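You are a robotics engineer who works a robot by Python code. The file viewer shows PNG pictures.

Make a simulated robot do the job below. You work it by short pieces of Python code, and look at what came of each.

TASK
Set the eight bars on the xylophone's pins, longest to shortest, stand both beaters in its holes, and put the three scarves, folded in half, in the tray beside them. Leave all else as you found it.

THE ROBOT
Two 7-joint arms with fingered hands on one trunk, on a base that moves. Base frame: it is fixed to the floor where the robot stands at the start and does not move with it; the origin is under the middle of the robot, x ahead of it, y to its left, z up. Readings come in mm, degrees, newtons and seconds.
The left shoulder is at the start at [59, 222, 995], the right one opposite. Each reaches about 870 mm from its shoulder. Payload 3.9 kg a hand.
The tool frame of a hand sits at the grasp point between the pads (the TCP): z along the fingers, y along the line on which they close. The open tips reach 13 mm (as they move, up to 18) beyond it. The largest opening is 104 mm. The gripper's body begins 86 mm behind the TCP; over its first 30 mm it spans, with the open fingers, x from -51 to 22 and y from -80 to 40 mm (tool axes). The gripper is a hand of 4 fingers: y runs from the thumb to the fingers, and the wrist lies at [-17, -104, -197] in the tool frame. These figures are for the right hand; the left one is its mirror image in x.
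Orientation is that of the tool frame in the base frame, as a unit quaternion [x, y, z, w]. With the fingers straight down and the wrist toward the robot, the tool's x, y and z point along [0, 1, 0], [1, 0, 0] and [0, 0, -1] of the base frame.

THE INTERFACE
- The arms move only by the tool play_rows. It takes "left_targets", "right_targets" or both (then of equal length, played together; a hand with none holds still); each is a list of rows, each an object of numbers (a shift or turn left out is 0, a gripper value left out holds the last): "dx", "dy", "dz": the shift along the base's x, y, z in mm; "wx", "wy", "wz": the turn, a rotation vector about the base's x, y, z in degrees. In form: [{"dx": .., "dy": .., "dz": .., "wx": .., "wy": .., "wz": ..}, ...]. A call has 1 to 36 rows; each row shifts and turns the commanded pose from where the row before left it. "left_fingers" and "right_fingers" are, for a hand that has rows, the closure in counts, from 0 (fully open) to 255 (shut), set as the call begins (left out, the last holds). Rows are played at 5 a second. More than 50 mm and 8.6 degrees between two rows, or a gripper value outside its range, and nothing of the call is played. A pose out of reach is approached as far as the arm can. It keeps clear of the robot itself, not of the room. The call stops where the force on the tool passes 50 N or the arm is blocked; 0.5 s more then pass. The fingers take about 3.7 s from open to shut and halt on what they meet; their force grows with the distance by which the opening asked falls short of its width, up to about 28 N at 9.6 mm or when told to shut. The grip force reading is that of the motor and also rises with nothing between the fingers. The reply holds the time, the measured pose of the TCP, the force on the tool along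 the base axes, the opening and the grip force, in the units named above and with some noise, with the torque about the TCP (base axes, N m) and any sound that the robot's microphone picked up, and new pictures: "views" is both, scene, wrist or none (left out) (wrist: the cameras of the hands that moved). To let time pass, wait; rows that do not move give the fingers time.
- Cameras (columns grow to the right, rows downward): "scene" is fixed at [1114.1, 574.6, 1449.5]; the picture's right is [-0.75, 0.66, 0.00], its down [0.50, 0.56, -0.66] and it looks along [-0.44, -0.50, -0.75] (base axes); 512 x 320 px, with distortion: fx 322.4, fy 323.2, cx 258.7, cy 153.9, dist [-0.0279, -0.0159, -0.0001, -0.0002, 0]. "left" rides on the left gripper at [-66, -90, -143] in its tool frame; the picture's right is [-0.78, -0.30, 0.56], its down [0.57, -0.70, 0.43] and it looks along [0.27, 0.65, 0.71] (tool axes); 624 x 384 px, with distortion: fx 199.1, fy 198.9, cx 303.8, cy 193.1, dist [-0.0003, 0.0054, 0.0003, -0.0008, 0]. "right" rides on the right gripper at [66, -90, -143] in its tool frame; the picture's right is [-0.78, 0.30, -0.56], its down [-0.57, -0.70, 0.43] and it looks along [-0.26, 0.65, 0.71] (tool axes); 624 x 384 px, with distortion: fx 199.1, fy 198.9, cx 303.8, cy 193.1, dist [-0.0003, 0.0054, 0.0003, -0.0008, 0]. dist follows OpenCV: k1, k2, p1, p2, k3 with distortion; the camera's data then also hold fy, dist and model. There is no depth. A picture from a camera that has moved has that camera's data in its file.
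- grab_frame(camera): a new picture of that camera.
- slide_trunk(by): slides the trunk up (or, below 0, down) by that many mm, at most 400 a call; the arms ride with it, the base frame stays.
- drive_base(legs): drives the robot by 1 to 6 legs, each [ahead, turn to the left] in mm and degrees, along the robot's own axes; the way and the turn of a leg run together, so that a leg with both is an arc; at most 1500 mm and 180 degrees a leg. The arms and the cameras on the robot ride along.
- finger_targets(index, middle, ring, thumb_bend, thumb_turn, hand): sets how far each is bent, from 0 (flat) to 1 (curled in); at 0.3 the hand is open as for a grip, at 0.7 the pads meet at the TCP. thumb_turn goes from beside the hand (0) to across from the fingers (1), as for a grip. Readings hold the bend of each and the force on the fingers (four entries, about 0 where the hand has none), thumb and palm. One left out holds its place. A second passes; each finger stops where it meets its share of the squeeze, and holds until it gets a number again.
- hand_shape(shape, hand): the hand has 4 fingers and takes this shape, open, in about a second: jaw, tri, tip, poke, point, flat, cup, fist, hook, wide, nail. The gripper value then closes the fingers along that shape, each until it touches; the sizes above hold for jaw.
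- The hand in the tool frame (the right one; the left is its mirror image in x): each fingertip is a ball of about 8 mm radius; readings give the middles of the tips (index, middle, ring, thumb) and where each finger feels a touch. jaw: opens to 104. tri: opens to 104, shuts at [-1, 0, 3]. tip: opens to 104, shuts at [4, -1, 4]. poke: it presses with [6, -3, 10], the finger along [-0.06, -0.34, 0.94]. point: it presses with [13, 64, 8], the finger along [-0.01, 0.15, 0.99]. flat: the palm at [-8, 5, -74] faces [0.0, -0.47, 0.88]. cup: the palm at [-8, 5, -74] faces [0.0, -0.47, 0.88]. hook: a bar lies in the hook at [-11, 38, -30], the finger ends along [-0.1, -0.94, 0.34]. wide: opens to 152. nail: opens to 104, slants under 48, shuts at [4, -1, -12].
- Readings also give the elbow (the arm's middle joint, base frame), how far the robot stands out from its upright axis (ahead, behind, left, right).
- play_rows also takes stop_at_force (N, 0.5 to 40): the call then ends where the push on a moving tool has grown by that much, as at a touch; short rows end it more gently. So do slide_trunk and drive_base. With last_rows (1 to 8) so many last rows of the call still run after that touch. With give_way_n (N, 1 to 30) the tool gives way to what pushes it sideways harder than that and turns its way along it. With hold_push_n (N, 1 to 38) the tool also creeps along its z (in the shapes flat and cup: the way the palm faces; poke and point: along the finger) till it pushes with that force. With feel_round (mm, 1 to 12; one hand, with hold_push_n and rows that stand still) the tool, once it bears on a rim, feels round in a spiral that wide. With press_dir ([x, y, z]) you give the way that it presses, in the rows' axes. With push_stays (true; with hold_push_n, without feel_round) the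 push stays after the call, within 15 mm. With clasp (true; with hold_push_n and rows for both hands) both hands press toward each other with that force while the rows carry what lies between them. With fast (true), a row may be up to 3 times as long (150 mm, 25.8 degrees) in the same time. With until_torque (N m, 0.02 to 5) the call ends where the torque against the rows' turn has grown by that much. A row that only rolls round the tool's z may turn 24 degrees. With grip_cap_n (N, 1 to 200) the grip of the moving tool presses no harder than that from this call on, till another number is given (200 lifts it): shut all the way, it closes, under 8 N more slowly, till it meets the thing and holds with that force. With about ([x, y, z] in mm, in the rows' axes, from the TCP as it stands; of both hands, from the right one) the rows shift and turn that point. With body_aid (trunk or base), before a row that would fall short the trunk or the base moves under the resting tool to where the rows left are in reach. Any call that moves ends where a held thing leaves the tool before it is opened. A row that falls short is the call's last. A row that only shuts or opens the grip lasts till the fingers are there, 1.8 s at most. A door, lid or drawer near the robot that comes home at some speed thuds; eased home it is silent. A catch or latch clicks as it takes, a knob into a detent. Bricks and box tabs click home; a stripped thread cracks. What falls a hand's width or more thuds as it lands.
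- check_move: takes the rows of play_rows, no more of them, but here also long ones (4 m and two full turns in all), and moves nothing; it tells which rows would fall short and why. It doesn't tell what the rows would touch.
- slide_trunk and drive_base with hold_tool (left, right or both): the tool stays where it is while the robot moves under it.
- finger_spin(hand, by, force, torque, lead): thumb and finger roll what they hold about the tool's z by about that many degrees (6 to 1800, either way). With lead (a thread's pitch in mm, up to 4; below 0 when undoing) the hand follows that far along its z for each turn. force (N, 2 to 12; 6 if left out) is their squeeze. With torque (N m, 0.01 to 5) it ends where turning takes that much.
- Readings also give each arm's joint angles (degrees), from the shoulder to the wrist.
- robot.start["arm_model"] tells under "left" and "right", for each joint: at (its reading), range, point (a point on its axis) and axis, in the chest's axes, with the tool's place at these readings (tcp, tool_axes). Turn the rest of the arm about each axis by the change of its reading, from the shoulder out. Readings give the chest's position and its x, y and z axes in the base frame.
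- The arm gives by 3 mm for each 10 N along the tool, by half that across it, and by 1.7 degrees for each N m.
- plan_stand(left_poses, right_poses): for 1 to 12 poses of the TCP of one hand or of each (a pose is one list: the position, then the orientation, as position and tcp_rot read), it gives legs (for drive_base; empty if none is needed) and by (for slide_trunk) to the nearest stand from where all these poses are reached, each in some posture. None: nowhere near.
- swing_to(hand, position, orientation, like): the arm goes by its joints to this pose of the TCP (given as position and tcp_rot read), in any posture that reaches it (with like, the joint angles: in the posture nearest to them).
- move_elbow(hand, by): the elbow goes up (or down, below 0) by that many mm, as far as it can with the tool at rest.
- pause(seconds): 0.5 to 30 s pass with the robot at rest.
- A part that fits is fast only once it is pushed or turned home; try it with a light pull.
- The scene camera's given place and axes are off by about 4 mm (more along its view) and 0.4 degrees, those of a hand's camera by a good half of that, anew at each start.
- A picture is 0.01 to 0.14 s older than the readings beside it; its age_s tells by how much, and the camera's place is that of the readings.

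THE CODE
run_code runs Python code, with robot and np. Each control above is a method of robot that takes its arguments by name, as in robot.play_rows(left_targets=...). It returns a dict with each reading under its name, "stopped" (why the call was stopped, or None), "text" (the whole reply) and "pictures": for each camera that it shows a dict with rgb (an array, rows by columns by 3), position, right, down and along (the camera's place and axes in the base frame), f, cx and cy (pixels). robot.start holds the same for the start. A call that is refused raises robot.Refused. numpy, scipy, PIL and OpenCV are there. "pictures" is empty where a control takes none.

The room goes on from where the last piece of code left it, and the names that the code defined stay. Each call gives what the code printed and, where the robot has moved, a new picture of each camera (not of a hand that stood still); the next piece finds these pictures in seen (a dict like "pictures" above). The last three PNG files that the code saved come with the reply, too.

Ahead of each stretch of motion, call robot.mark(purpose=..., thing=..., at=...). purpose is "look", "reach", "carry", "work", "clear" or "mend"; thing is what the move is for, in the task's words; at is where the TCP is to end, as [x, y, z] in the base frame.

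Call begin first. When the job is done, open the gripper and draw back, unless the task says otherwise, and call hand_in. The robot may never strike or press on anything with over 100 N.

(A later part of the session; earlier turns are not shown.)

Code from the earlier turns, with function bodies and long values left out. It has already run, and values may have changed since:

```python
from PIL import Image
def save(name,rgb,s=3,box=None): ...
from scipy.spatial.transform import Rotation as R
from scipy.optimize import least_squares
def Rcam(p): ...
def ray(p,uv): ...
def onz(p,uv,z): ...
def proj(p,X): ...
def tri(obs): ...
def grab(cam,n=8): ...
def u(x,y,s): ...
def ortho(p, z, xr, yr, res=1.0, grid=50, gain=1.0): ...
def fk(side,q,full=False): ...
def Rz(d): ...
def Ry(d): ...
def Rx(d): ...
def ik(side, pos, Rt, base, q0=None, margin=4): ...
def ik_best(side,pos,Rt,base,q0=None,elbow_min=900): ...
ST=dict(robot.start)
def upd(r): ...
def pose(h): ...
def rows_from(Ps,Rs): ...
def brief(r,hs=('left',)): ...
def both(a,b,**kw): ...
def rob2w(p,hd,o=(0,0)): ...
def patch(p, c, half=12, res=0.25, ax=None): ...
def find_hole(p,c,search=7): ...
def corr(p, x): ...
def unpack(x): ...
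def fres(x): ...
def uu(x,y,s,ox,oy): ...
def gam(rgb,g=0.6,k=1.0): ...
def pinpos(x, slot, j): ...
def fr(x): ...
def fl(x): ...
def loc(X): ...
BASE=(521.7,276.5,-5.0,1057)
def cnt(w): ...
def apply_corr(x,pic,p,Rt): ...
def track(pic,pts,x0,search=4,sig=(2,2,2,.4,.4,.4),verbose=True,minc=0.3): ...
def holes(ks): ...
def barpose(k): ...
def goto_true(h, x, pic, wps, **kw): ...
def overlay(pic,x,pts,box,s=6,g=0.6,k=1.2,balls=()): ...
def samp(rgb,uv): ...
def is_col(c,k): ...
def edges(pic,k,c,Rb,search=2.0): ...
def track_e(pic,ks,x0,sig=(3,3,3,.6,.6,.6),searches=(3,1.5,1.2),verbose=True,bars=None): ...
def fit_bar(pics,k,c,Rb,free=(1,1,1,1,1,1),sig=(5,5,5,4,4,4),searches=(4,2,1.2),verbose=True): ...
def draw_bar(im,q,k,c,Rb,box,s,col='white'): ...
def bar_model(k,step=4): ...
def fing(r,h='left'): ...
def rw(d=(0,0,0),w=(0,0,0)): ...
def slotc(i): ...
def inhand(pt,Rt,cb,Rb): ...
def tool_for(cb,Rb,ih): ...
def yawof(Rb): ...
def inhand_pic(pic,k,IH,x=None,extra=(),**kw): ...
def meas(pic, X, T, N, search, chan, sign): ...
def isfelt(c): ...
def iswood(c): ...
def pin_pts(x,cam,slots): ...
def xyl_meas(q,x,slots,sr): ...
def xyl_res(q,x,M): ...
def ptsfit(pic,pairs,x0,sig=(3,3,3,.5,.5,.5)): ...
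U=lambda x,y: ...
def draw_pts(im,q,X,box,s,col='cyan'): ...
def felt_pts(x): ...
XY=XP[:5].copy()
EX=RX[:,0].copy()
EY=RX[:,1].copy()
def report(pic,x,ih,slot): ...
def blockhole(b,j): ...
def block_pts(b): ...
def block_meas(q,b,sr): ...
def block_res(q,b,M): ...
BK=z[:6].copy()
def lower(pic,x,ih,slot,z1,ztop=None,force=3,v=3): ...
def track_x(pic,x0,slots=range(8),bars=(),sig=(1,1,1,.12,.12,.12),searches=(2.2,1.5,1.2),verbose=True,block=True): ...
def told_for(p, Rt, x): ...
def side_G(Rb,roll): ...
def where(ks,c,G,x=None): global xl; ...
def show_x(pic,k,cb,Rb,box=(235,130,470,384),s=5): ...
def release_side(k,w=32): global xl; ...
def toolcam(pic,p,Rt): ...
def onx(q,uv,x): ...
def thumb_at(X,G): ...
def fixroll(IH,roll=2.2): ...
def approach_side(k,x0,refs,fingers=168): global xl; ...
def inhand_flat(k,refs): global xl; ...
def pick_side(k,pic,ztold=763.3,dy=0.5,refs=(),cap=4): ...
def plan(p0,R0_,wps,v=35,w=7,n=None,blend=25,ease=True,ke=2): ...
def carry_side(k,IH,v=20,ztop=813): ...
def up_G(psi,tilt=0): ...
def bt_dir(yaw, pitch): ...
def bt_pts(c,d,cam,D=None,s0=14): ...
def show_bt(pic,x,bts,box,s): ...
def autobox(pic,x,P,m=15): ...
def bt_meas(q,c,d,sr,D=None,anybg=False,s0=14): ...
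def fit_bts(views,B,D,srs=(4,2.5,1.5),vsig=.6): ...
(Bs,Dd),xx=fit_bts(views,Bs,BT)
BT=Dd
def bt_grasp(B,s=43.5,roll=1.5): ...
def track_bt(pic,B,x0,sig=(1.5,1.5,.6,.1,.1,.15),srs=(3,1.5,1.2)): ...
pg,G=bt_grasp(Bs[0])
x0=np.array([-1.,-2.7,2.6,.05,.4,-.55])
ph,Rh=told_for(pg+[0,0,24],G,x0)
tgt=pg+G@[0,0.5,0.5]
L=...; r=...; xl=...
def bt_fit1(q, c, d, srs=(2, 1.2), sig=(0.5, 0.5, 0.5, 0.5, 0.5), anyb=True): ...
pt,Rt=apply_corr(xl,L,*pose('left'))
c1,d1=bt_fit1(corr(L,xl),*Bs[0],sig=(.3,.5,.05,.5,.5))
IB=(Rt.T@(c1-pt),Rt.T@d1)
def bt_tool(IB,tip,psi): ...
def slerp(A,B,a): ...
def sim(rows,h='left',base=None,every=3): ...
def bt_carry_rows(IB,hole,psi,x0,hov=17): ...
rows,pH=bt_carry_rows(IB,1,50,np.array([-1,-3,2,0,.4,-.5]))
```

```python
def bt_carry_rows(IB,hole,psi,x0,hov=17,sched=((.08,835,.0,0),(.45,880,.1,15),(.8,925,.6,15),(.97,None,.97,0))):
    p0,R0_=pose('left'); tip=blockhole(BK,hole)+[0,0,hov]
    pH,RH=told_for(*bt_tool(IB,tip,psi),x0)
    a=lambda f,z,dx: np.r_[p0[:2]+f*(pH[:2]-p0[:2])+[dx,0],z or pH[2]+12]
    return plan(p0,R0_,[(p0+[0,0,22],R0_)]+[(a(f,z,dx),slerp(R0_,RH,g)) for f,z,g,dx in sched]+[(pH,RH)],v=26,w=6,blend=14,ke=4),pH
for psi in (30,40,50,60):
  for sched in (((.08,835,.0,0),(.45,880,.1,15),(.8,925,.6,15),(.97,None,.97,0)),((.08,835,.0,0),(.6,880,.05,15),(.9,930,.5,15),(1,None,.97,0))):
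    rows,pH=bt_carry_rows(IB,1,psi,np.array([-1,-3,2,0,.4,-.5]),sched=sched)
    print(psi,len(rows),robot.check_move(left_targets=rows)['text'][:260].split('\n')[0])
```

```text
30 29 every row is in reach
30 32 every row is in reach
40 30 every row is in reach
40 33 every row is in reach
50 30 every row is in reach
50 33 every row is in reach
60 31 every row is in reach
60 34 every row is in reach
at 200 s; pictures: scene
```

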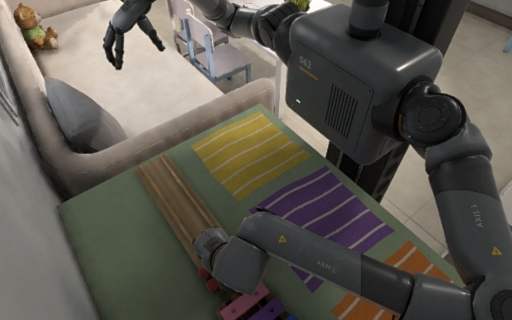

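```python
XH=np.array([-1,-3,2,0,.4,-.5])
rows,pH=bt_carry_rows(IB,1,50,XH)
p,Rm=pose('left'); tz=[]
for w in rows:
    p=p+[w.get('dx',0),w.get('dy',0),w.get('dz',0)]; Rm=R.from_rotvec(np.radians([w.get('wx',0),w.get('wy',0),w.get('wz',0)])).as_matrix()@Rm
    t=p+Rm@[-105,0,3]; tz.append((int(t[1]),int(t[2])))
print(tz)
assert all(z>803 for y,z in tz if y>365)
robot.mark(purpose='carry',thing='first beater',at=[float(pH[0]),float(pH[1]),868.])
r=upd(robot.play_rows(left_targets=rows)); brief(r); fing(r)
L=grab('left',14); save(L,'a.png',2) if False else Image.fromarray(gam(L['rgb'],.6,1.2).astype(np.uint8)).resize((1872,1152),Image.BICUBIC).save('a.png')
```

```text
[(310, 765), (310, 775), (315, 789), (327, 805), (343, 825), (364, 833), (387, 838), (410, 842), (433, 846), (456, 850), (479, 855), (502, 859), (520, 857), (535, 854), (551, 850), (567, 847), (584, 844), (602, 842), (620, 840), (638, 839), (656, 837), (670, 833), (684, 828), (698, 825), (713, 822), (729, 821), (741, 820), (752, 816), (760, 811), (765, 808)]
t 206.4 stopped None
 left p [1063.3  762.4  913.7] F [ 0.  -0.4  0.7] T [-0.06  0.1   0.05] w 3.2 g 4.7 q [  91.  122. -137.  119.  -58.  -52.   64.] elb [ 603.  767. 1141.]
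 ff [3.3, 2.5, 0.0, 0.0, 5.8, 0.0] tips [[-7.1, 9.9, 3.9], [11.6, 10.0, 3.8], [30.5, -4.4, -63.2], [0.0, -11.3, 2.7]] touch [[-8.3, 4.6, 3.7], [11.3, 3.6, 3.6], None, [-0.7, -5.2, 2.8]]
at 206 s; pictures: scene, left, a.png
```

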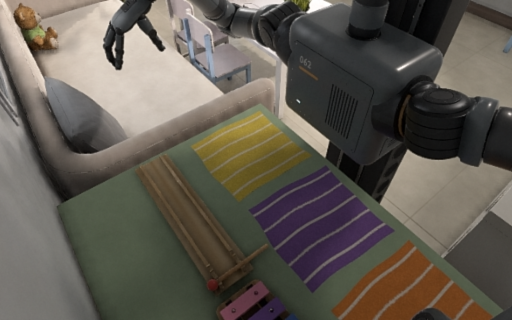

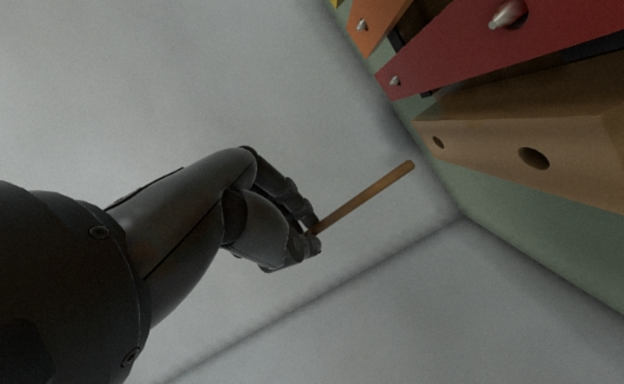

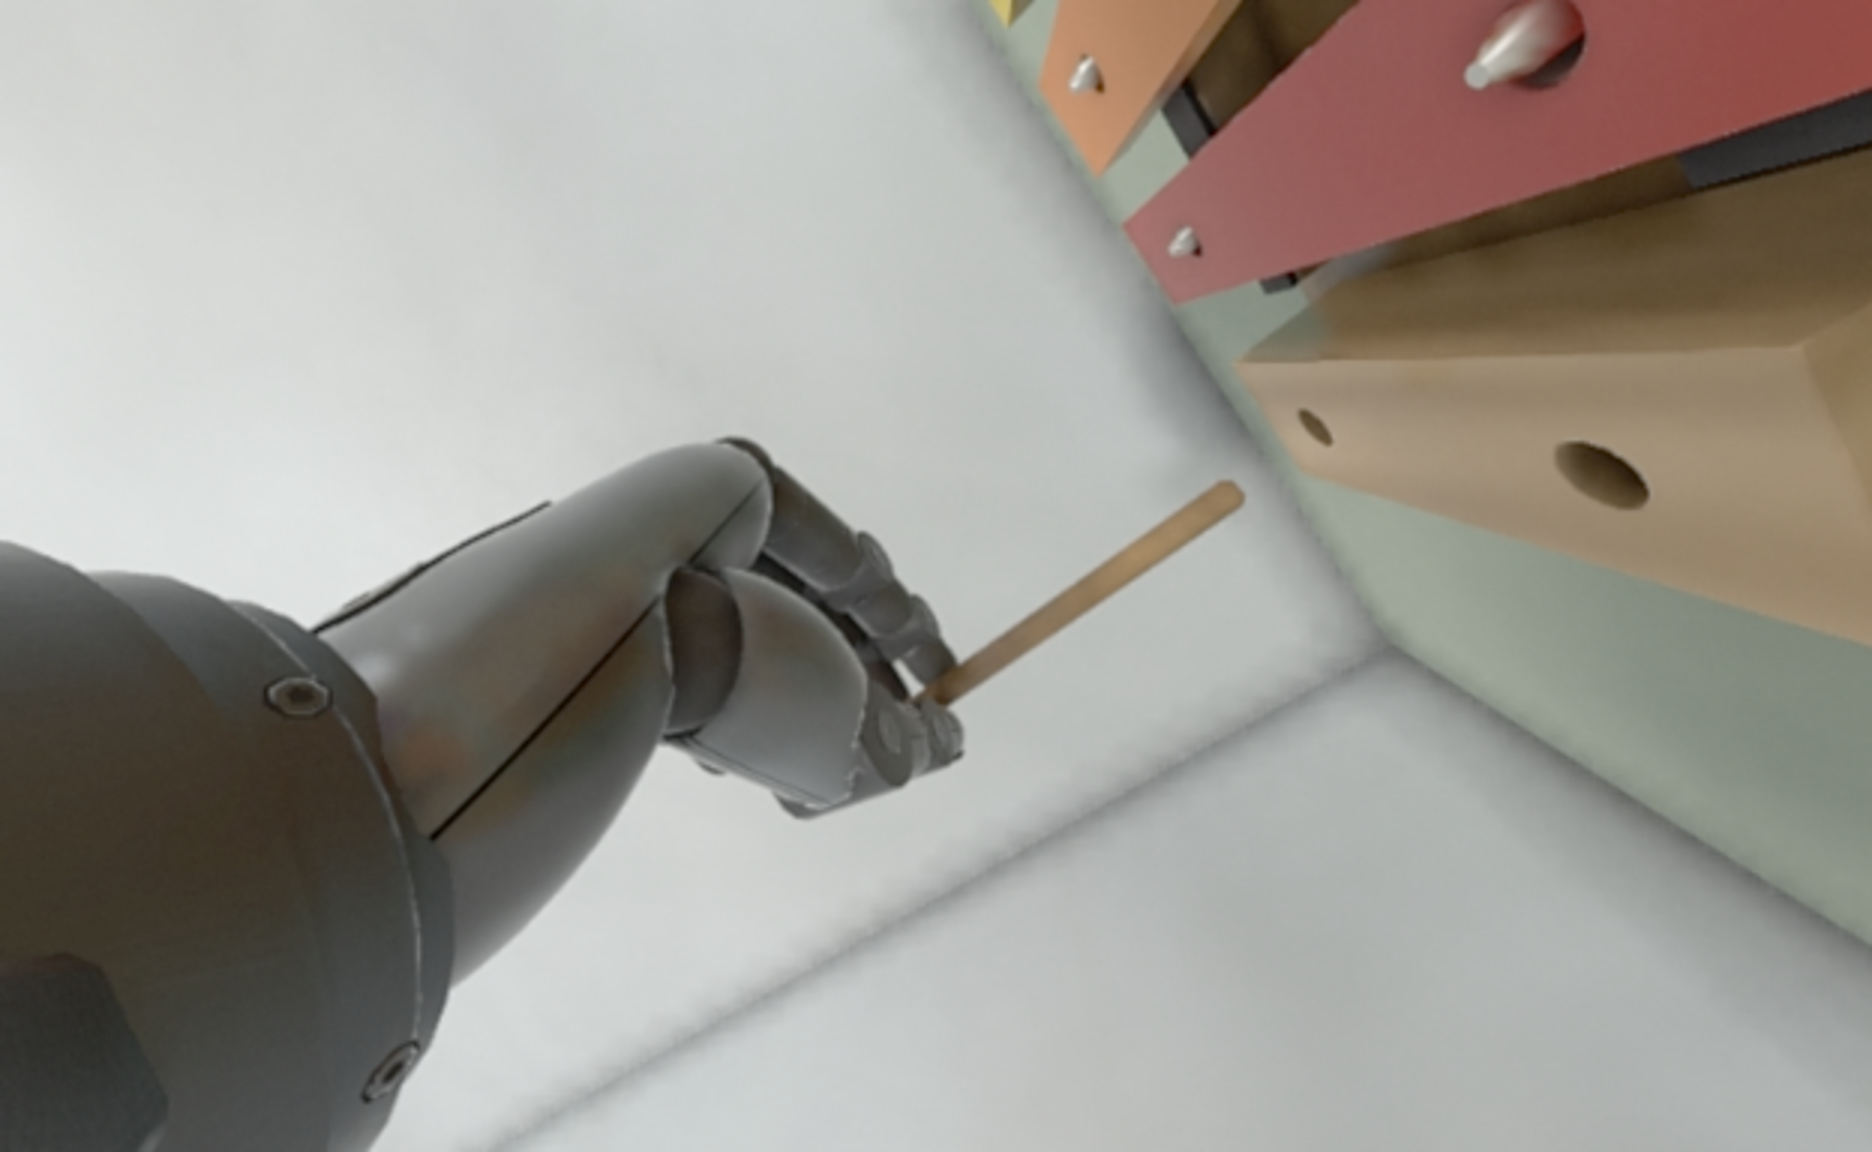

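```python
def track_blk(pic,x0,pins=(),holes=(0,1),sig=(3,3,3,.4,.4,.5),srs=(3,1.5,1.2),ztip=2.4):
    x=np.array(x0,float); x00=x.copy(); P,T,N=block_pts(BK); sel=np.isin(np.arange(72)//36,holes); P,T,N=P[sel],T[sel],N[sel]
    for sr in srs:
        q=corr(pic,x); ok,m,n,ci,co=meas(q,P,T,N,sr,(.4,.4,.2),1); ok&=co.sum(1)>1.1*ci.sum(1)
        def f(x):
            q=corr(pic,x); e=[((proj(q,P[ok])-m[ok])*n[ok]).sum(1)/.6]
            for X,uv in pins: e.append((proj(q,X+[0,0,ztip])-uv)/.5)
            return np.r_[np.concatenate(e),(x-x00)/np.array(sig)]
        s=least_squares(f,x,loss='soft_l1'); x=s.x
    J=s.jac; C=np.linalg.inv(J.T@J)
    print('corr',x,'n',ok.sum(),'mad %.2f'%(np.median(np.abs(s.fun[:ok.sum()]))*.6),'pins',(s.fun[ok.sum():-6]*.5).round(1),'sd',np.sqrt(np.diag(C))); return x
q=corr(L,XH)
for i,j in ((7,0),(7,1),(6,1)): print(pinpos(XY,i,j),proj(q,pinpos(XY,i,j)+[0,0,2.4]))
print([proj(q,blockhole(BK,j)) for j in (0,1)])
pins=[(pinpos(XY,7,0),np.array([1476/3-.5,75/3-.5])),(pinpos(XY,7,1),np.array([1171/3-.5,249/3-.5])),(pinpos(XY,6,1),np.array([1074/3-.5,86/3-.5]))]
x1=ptsfit(L,[(blockhole(BK,0),np.array([1601/3-.5,474/3-.5])),(blockhole(BK,1),np.array([1315/3-.5,427/3-.5]))]+[(X+[0,0,2.4],uv) for X,uv in pins],XH)
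x2=track_blk(L,x1,pins); x3=track_blk(L,x1)
box=(340,0,624,220); s=6
im=overlay(L,x2,[X+[0,0,2.4] for X,uv in pins],box,s); draw_pts(im,corr(L,x2),block_pts(BK)[0],box,s)
pt,Rt=apply_corr(x2,L,*pose('left')); draw_pts(im,corr(L,x2),bt_pts(pt+Rt@IB[0],Rt@IB[1],corr(L,x2)['position'])[0],box,s); im.save('a.png')
for x in (x1,x2,x3):
    pt,Rt=apply_corr(x,L,*pose('left')); print(pt+Rt@(IB[0]+BT['L']*IB[1])-blockhole(BK,1),Rt@IB[1])
```

```text
[980.15 712.67 791.64] [490.16  38.7 ]
[1073.11  705.75  791.64] [390.45  90.3 ]
[1067.2   663.29  791.64] [358.3   36.26]
[array([528.77, 169.43]), array([437.1 , 149.82])]
pts [-1.46 -2.11  3.02  1.32 -0.16  0.22] [[-0.9, 0.2], [0.8, 0.0], [0.4, -0.4], [0.6, 0.3], [-0.7, 0.3]]
corr [-0.57 -1.86  2.89  1.36  0.04  0.23] n 72 mad 0.15 pins [ 0.3 -1.5 -0.3  0.4 -1.7  0.2] sd [0.29 0.56 0.36 0.18 0.1  0.15]
corr [ 0.33 -0.5   1.74  1.31 -0.2  -0.04] n 72 mad 0.12 pins [] sd [0.47 0.86 0.87 0.33 0.19 0.23]
[-0.47  2.98 21.21] [ 0.01  0.02 -1.  ]
[ 0.3   3.29 20.57] [ 0.01  0.03 -1.  ]
[ 1.61  3.85 20.04] [ 0.01  0.02 -1.  ]
at 206 s; pictures: a.png
```

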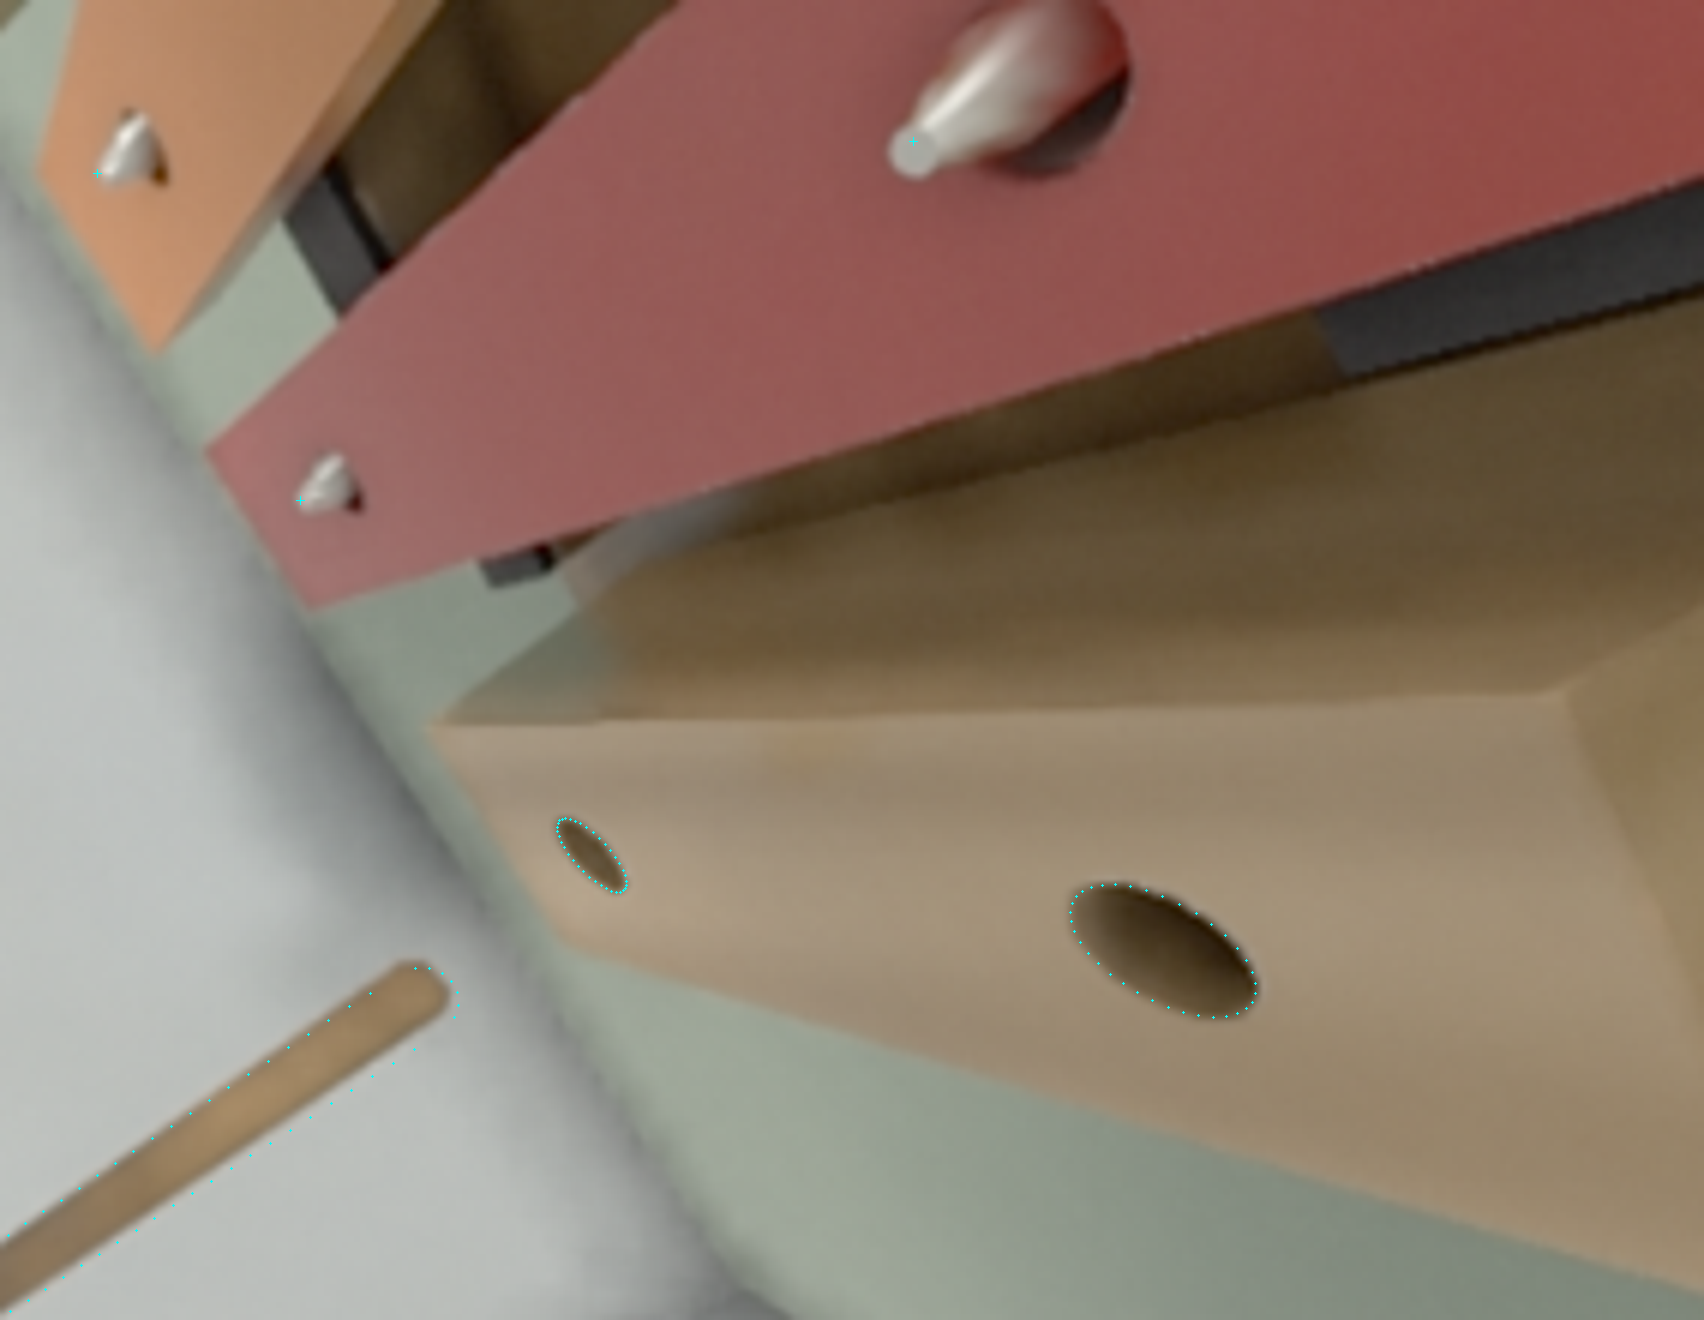

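```python
def bt_meas(q,c,d,sr,D=None,anybg=False,s0=14):
    P,T,N,K=bt_pts(c,d,q['position'],D,s0)
    red=lambda c:(c[:,0]>1.45*c[:,1])&(c[:,0]>1.4*c[:,2])&(c[:,1]<1.25*c[:,2])
    tan=lambda c:(c[:,0]>1.08*c[:,1])&(c[:,1]>1.08*c[:,2])&~red(c)
    grn=lambda c:(c[:,1]>0.97*c[:,0])&(c.mean(1)>45)
    ok,m,n,ci,co=meas(q,P,T,N,sr,(1,-1,0),-1)
    if anybg:
        ok2,m2,n2,ci2,co2=meas(q,P,T,N,sr,(0,.4,1),1); w=K>0; ok[w],m[w],ci[w],co[w]=ok2[w],m2[w],ci2[w],co2[w]
    good=np.where(K==0,red(ci)&~red(co),tan(ci)&grn(co))
    return ok&good,m,n,K
def bt_inhand(pic,x,IB,sig=(.4,.4,.2,1.,.3),anybg=True):
    pt,Rt=apply_corr(x,pic,*pose('left')); q=corr(pic,x); g=IB[0]+43.5*IB[1]
    def un(v):
        d=IB[1]+np.radians([0,v[3],v[4]]); d/=np.linalg.norm(d); return g+v[:3]-43.5*d,d
    v=np.zeros(5)
    for sr in (2.5,1.3):
        c,d=un(v); c1,d1=pt+Rt@c,Rt@d; ok,m,n,K=bt_meas(q,c1,d1,sr,anybg=anybg); P=bt_pts(c1,d1,q['position'])[0]; s=(P-c1)@d1; off=P-c1-s[:,None]*d1; ok&=s>60
        def f(v):
            c,d=un(v); return np.r_[((proj(q,(pt+Rt@c+s[:,None]*(Rt@d)+off)[ok])-m[ok])*n[ok]).sum(1)/.4,v/np.array(sig)]
        r_=least_squares(f,v,loss='soft_l1'); v=r_.x
    ib=un(v); print(' in hand',v,'n',ok.sum(),'mad %.2f'%(np.median(np.abs(r_.fun[:-5]))*.4),'tip',ib[0]+BT['L']*ib[1]); return ib
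IB2=bt_inhand(L,x2,IB)
px=lambda a,b: np.array([340+a/6-.5,b/6-.5])
pins=[(pinpos(XY,7,0),px(914,153)),(pinpos(XY,7,1),px(304,503)),(pinpos(XY,6,1),px(103,178))]
def line_meas(pic,a,b,chan,sr=2):
    # edge points along a picture line from a to b
    t=(b-a)/np.linalg.norm(b-a); n=np.array([-t[1],t[0]]); out=[]; ds=np.arange(-sr-1,sr+1.01,.25); rgb=np.asarray(pic['rgb'],float)
    for f in np.linspace(.05,.95,14):
        p=a+f*(b-a); v=sum(samp(rgb,p[None]+ds[:,None]*n+o*t) for o in (-1.5,-.5,.5,1.5))@np.array(chan); g=np.abs(v[2:]-v[:-2]); g=np.clip(g-.5*g.max(),0,None); out.append(p+n*(g@ds[1:-1])/g.sum())
    return np.array(out)
lines=[(line_meas(L,px(600,718),px(1540,692),(.4,.4,.2)),BK[0]),(line_meas(L,px(600,958),px(1690,1288),(1,-1,0)),BK[0]),
       (line_meas(L,px(330,604),px(1690,182),(1,-1,0)),787.7),(line_meas(L,px(220,440),px(670,8),(1,-1,0)),787.7)]
def fit_full(pic,x0,pins,lines,holes=(0,1)):
    P,T,N=block_pts(BK); sel=np.isin(np.arange(72)//36,holes); P,T,N=P[sel],T[sel],N[sel]
    ok,m,n,ci,co=meas(corr(pic,x0),P,T,N,1.3,(.4,.4,.2),1); ok&=co.sum(1)>1.1*ci.sum(1)
    def f(v):
        q=corr(pic,v[:6]); e=[((proj(q,(P+v[7]*N)[ok])-m[ok])*n[ok]).sum(1)/.6]
        for X,uv in pins: e.append((proj(q,X+[0,0,v[6]])-uv)/.6)
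        for k,(uv,z) in enumerate(lines):
            W_=onz(q,uv,z)-slotc(7); s=W_@EX; off=[v[8],v[9],v[10]+14.7+v[11]*s/57.3,v[10]-14.7+v[11]*s/57.3][k]
            X=slotc(7)+np.outer(s,EX)+np.outer(off+0*s,EY); X[:,2]=z; a=proj(q,X); t=proj(q,X+EX)-a; t/=np.linalg.norm(t,axis=1)[:,None]
            e.append(((a-uv)*np.c_[-t[:,1],t[:,0]]).sum(1)/.6)
        return np.r_[np.concatenate(e),(v[:6]-x0)/[3,3,3,.6,.6,.6],(v[6]-2.4)/.7,v[7]/.2,v[10]/.8,v[11]/.8]
    s=least_squares(f,np.r_[x0,2.4,0,35,75,0,0],loss='soft_l1'); print(s.x,np.median(np.abs(s.fun))*.6,np.sqrt(np.diag(np.linalg.inv(s.jac.T@s.jac)))[:6]); print((s.fun[ok.sum():ok.sum()+2*len(pins)]*.6).round(1)); return s.x[:6]
x4=fit_full(L,x2,pins,lines); x5=fit_full(L,x2,[],lines)
for x in (x2,x3,x4,x5):
    pt,Rt=apply_corr(x,L,*pose('left')); print(pt+Rt@(IB2[0]+BT['L']*IB2[1])-blockhole(BK,1),Rt@IB2[1])
```

```text
in hand [-0.06 -0.41  0.39  1.56  0.41] n 61 mad 0.34 tip [-104.54    2.11    4.32]
[-0.87 -2.57  3.    1.67  0.13  0.3   2.27  0.09 34.77 74.89  1.76 -0.04] 0.12415017300239482 [0.25 0.51 0.39 0.27 0.09 0.13]
[-0.  -0.7 -0.6  0.  -1.1  0.1]
[-0.19 -1.31  2.47  1.37 -0.02  0.1   2.4   0.04 35.09 74.56  2.29 -0.08] 0.1094473023115849 [0.41 0.92 0.44 0.39 0.13 0.18]
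[]
[ 2.91  2.61 20.55] [ 0.03  0.01 -1.  ]
[ 4.22  3.16 20.03] [ 0.04  0.01 -1.  ]
[ 2.49  2.29 20.69] [ 0.03  0.02 -1.  ]
[ 3.44  2.81 20.3 ] [ 0.03  0.01 -1.  ]
at 206 s; pictures: none, as the robot has not moved
```

```python
def bt_inhand(pic,x,IB,sig=(.4,.4,.2,1.,.3,1.),anybg=True):
    pt,Rt=apply_corr(x,pic,*pose('left')); q=corr(pic,x); g=IB[0]+43.5*IB[1]
    def un(v):
        d=IB[1]+np.radians([0,v[3],v[4]]); d/=np.linalg.norm(d); return g+v[:3]-43.5*d,d
    v=np.zeros(6)
    for sr in (2.5,1.5):
        c,d=un(v); c1,d1=pt+Rt@c,Rt@d; ok,m,n,K=bt_meas(q,c1,d1,sr,anybg=anybg); P,T,N,K=bt_pts(c1,d1,q['position']); s=(P-c1)@d1; off=P-c1-s[:,None]*d1; ok&=s>60
        def f(v):
            c,d=un(v); return np.r_[((proj(q,(pt+Rt@c+s[:,None]*(Rt@d)+off+v[5]*N)[ok])-m[ok])*n[ok]).sum(1)/.8,v/np.array(sig)]
        r_=least_squares(f,v,loss='soft_l1'); v=r_.x
    ib=un(v); print(' in hand',v,'n',ok.sum(),'mad %.2f'%(np.median(np.abs(r_.fun[:-6]))*.8),'tip',ib[0]+BT['L']*ib[1]); return ib
IB2=bt_inhand(L,x2,IB)
xl=(x4+x5+x2)/3
def bt_rep(pic,x,ib,hole):
    pt,Rt=apply_corr(x,pic,*pose('left')); print(' tip-hole',pt+Rt@(ib[0]+BT['L']*ib[1])-blockhole(BK,hole),'lean deg',np.degrees(Rt@ib[1])[:2]); return pt,Rt
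def bt_show(pic,x,ib,box=(340,40,624,240),s=6):
    q=corr(pic,x); pt,Rt=apply_corr(x,pic,*pose('left')); im=overlay(pic,x,[],box,s); draw_pts(im,q,block_pts(BK)[0],box,s); draw_pts(im,q,bt_pts(pt+Rt@ib[0],Rt@ib[1],q['position'])[0],box,s); im.save('a.png')
pt,Rt=bt_rep(L,xl,IB2,1); LH1=L
pa,Ga=bt_tool(IB2,blockhole(BK,1)+[0,0,9],50); pb=pa-[0,0,6]
rows=plan(pt,Rt,[(pa,Ga),(pb,Ga)],v=5,w=1.2,blend=2)
r=upd(robot.play_rows(left_targets=rows,stop_at_force=3)); brief(r); fing(r)
L=grab('left',14); xl=track_blk(L,xl,sig=(.7,.7,.7,.1,.1,.1)); IB3=bt_inhand(L,xl,IB2,sig=(.4,.3,.1,.5,.2,1)); pt,Rt=bt_rep(L,xl,IB3,1); bt_show(L,xl,IB3,(360,90,560,230),8)
```

```text
in hand [-0.08 -0.57  0.05  1.2  -0.07 -0.33] n 61 mad 0.07 tip [-104.58    1.28    3.11]
 tip-hole [ 1.54  2.16 20.45] lean deg [1.29 0.74]
t 207.9 stopped None
 left p [1064.2  761.7  896.3] F [ 0.2 -0.1  1. ] T [-0.08  0.14  0.03] w 3.2 g 4.9 q [  83.  118. -132.  118.  -57.  -53.   67.] elb [ 618.  767. 1146.]
 ff [3.4, 2.5, 0.1, 0.0, 5.8, 0.0] tips [[-7.1, 9.9, 3.9], [11.6, 10.0, 3.8], [30.5, -4.4, -63.2], [0.0, -11.3, 2.7]] touch [[-8.0, 4.1, 3.8], [11.6, 3.7, 3.7], None, [0.1, -4.4, 2.8]]
corr [-0.3  -2.21  2.36  1.45  0.07  0.18] n 72 mad 0.12 pins [] sd [0.37 0.34 0.29 0.1  0.07 0.09]
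 in hand [ 0.    0.03 -0.    0.3  -0.03 -0.34] n 54 mad 0.04 tip [-104.56    1.86    3.05]
 tip-hole [ 0.51 -0.33  2.42] lean deg [ 0.05 -0.08]
at 208 s; pictures: scene, left, a.png
```

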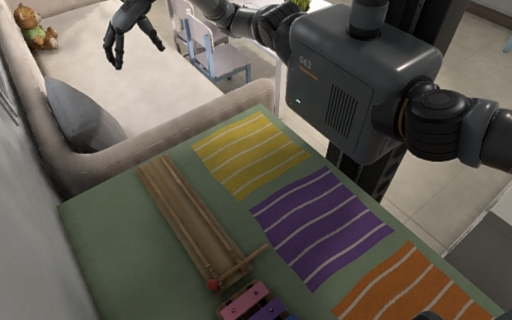

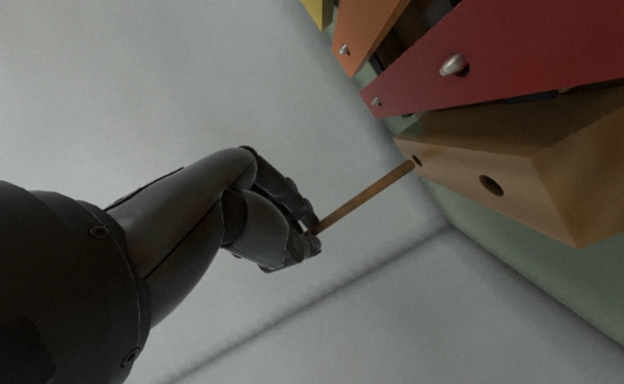

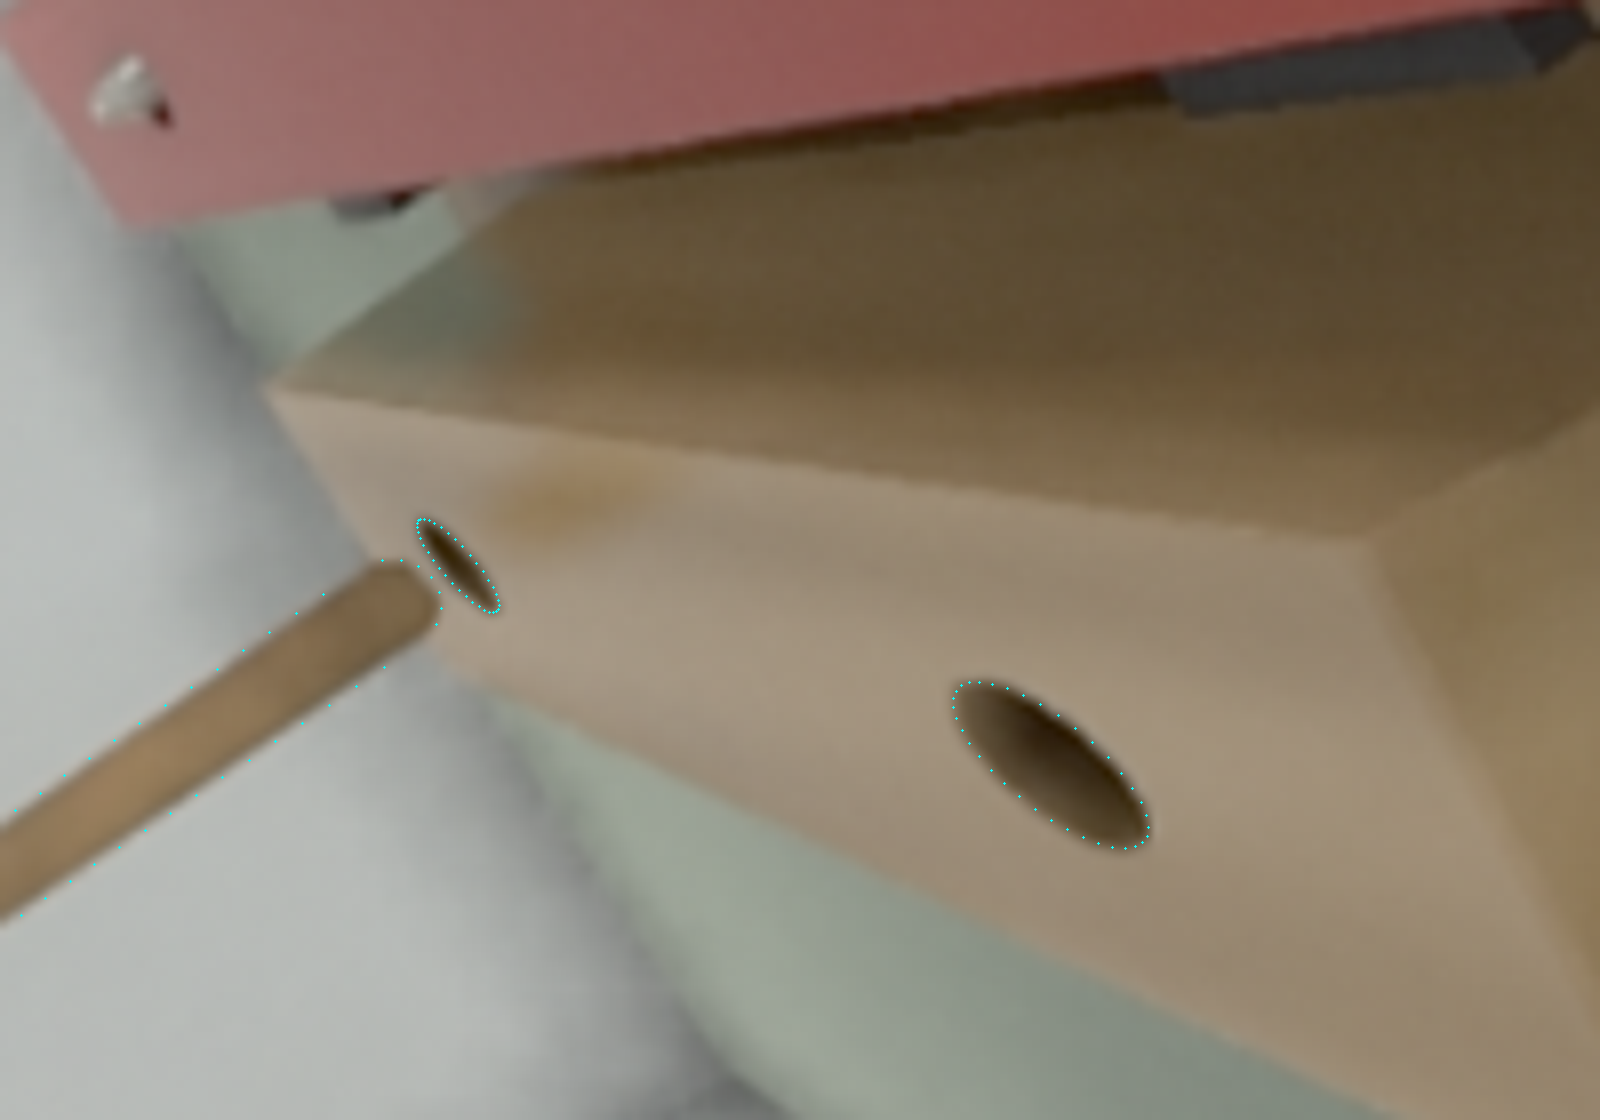

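```python
print(corr(L,xl)['position'])
rows=[rw((-.3,.2,-1.5)),rw((0,0,-2)),rw((0,0,-2.5))]+[rw((0,0,-3.5))]*9
r=upd(robot.play_rows(left_targets=rows,stop_at_force=2.5)); brief(r); fing(r)
L=grab('left',12); pt,Rt=bt_rep(L,xl,IB3,1); bt_show(L,xl,IB3,(280,90,560,300),6)
```

```text
[901.9  706.89 835.46]
t 211.1 stopped stopped in row 12 (left hand): the force on the tool changed by as much as was asked; the commanded pose now lies on the row's line, as far along as the tool got
 left p [1064.   761.2  861.2] F [ 0.2 -0.1  2.2] T [-0.05  0.09  0.03] w 3.2 g 4.6 q [  69.  112. -123.  115.  -56.  -60.   70.] elb [ 651.  768. 1140.]
 ff [3.3, 2.5, 0.0, 0.1, 5.8, 0.0] tips [[-7.1, 9.9, 3.9], [11.6, 10.0, 3.8], [30.5, -4.4, -63.2], [0.0, -11.3, 2.7]] touch [[-8.1, 3.4, 3.6], [10.5, 3.4, 2.4], None, [-0.4, -5.1, 3.0]]
 tip-hole [  0.39  -0.65 -32.69] lean deg [0.09 0.02]
at 211 s; pictures: scene, left, a.png
```

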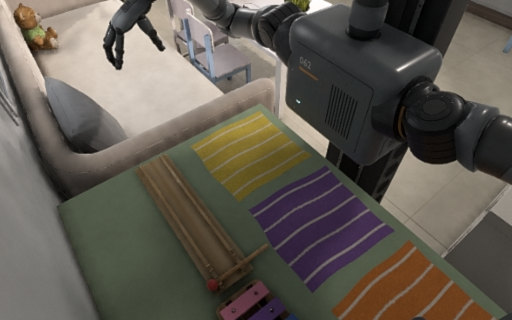

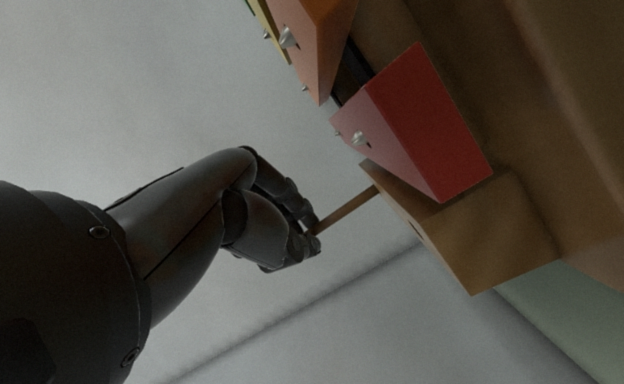

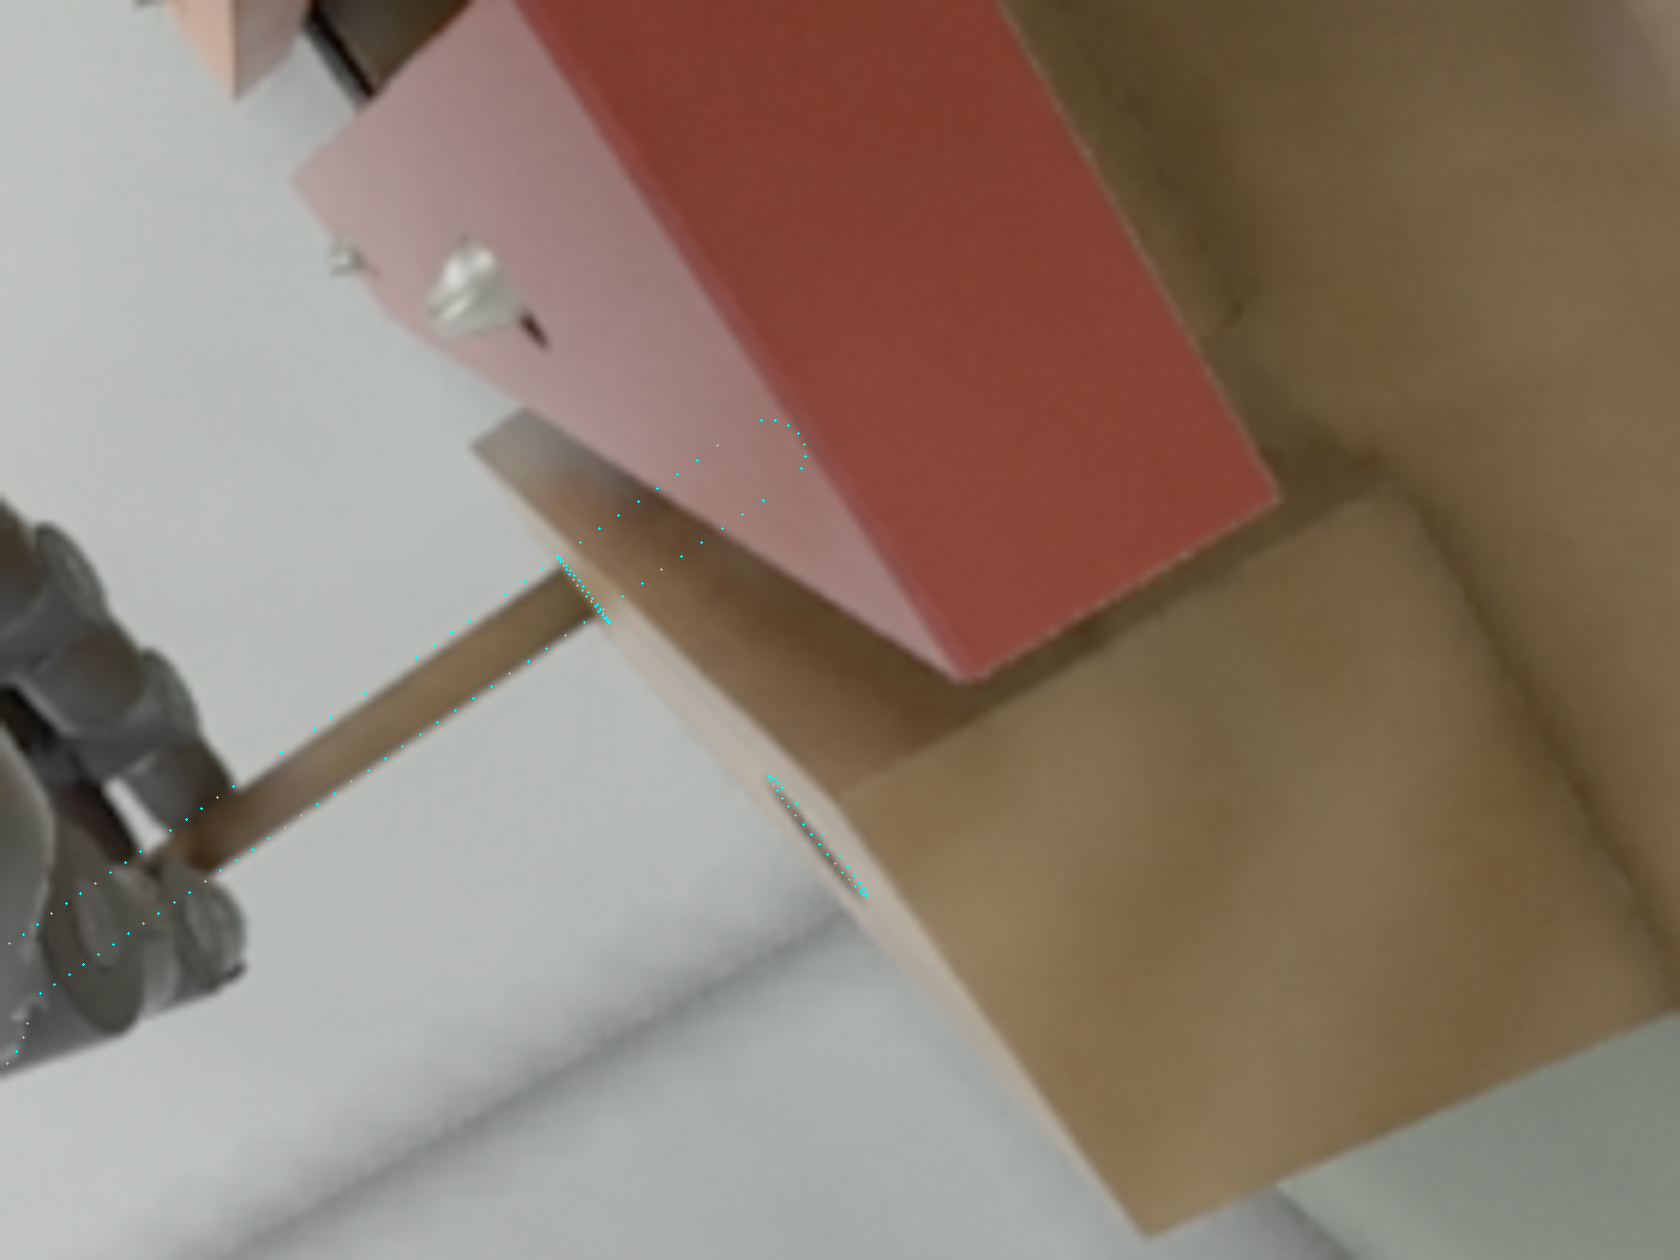

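```python
XH1=xl.copy()
p0,R0_=pose('left'); zt=R0_[:,2].copy(); zt[2]=0
robot.mark(purpose='clear',thing='first beater',at=[float(v) for v in p0-45*zt+[0,0,22]])
rows=[rw(),rw(-1*zt),rw(-4*zt+[0,0,1]),rw(-10*zt+[0,0,3]),rw(-16*zt+[0,0,7]),rw(-14*zt+[0,0,11])]
r=upd(robot.play_rows(left_targets=rows,left_fingers=cnt(24))); brief(r); fing(r)
L=grab('left',10); Image.fromarray(gam(L['rgb'],.6,1.2).astype(np.uint8)).resize((1248,768),Image.BICUBIC).save('a.png')
```

```text
t 213.9 stopped None
 left p [1034.5  727.9  882.3] F [0.2 0.2 0.9] T [-0.07  0.12 -0.01] w 22.9 g 0.0 q [  68.  118. -122.  126.  -56.  -62.   64.] elb [ 623.  766. 1150.]
 ff [0.1, 0.0, 0.1, 0.1, 0.0, 0.0] tips [[-9.0, 19.1, 3.8], [10.7, 18.0, 3.5], [30.6, -6.6, -53.5], [0.2, -21.1, 2.5]] touch None
at 214 s; pictures: scene, left, a.png
```

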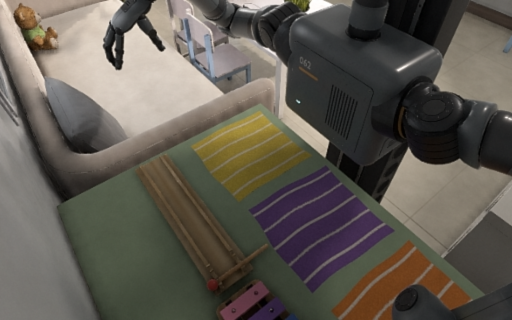

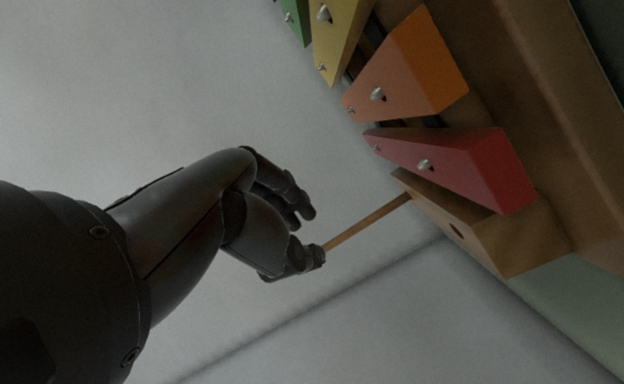

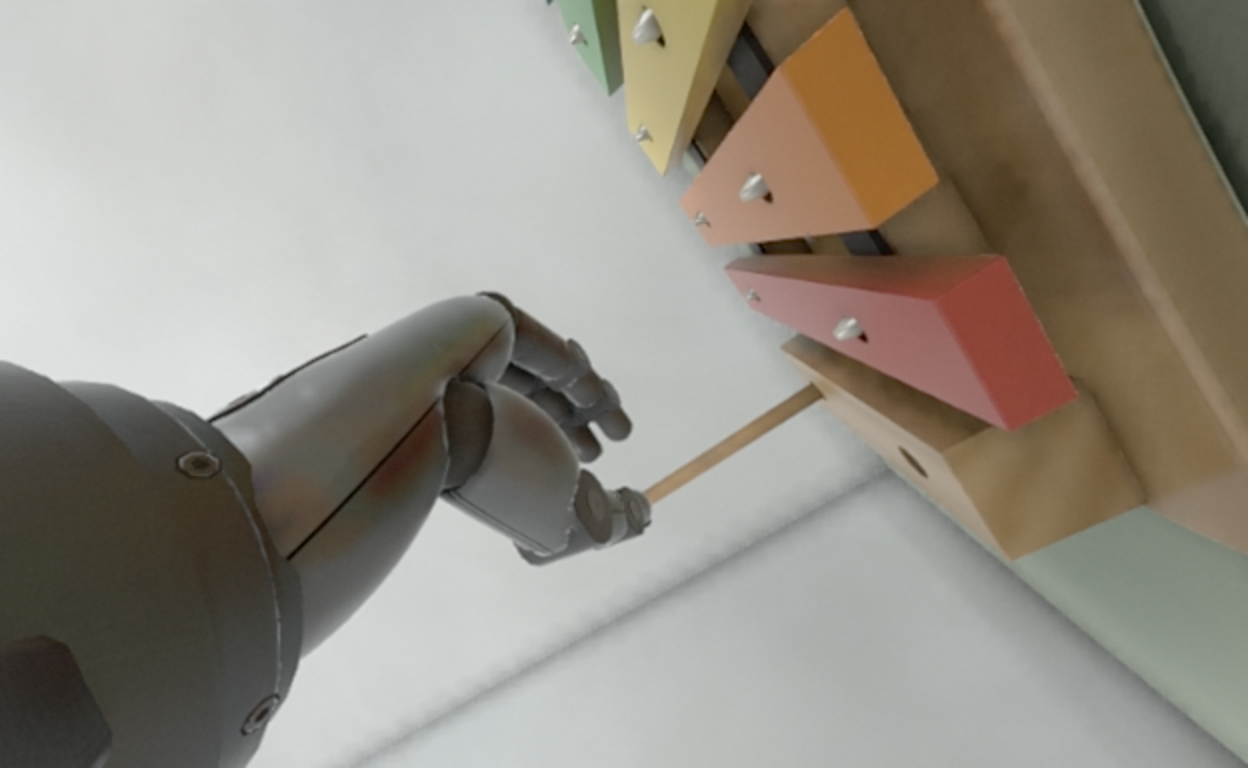

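```python
pg,G=bt_grasp(Bs[1]); x0=np.array([-.67,-3.0,2.0,-.03,.55,-.69])
ph,Rh=told_for(pg+[0,0,24],G,x0); p0,R0_=pose('left')
wps=[(np.array([1035,690,903.]),slerp(R0_,Rh,.3)),(np.array([1035,610,900.]),slerp(R0_,Rh,.7)),(np.array([1020,490,872.]),slerp(R0_,Rh,.95)),(ph+[4,30,40],Rh),(ph,Rh)]
rows=plan(p0,R0_,wps,v=38,w=7.5,blend=20,ke=3); print(len(rows))
t=robot.check_move(left_targets=rows)['text']; print(t[:300])
if t.startswith('every'):
    robot.mark(purpose='reach',thing='second beater',at=[float(v) for v in pg])
    r=upd(robot.play_rows(left_targets=rows,left_fingers=cnt(18))); brief(r); fing(r)
    L=grab('left',12); xl=track_bt(L,Bs[1:],x0); pt,Rt=apply_corr(xl,L,*pose('left')); print(G.T@(pt-pg),np.degrees(R.from_matrix(Rt@G.T).as_rotvec()))
    show_bt(L,xl,Bs[1:],(260,130,470,300),5).save('a.png')
```

```text
21
every row is in reach
left fingertips at the last pose, as now bent (base frame): [[980.0, 320.0, 786.0], [1000.0, 319.0, 786.0], [1020.0, 345.0, 844.0], [991.0, 359.0, 786.0]]
t 218.7 stopped None
 left p [989.3 338.  789.1] F [ 0.3 -0.2  0.9] T [ 0.09  0.01 -0.04] w 17.1 g 0.0 q [ 40.  65. -46. 104. -76.  62. 124.] elb [793. 711. 977.]
 ff [0.0, 0.0, 0.0, 0.0, 0.1, 0.0] tips [[-7.6, 15.8, 4.6], [10.8, 16.5, 4.4], [30.6, -6.6, -53.5], [0.8, -17.5, 2.9]] touch None
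corr [ 1.07 -4.46  2.29 -0.06  0.54 -0.66] n 31 mad 0.10
[  1.61   2.77 -24.58] [0.05 0.14 0.04]
at 219 s; pictures: scene, left, a.png
```

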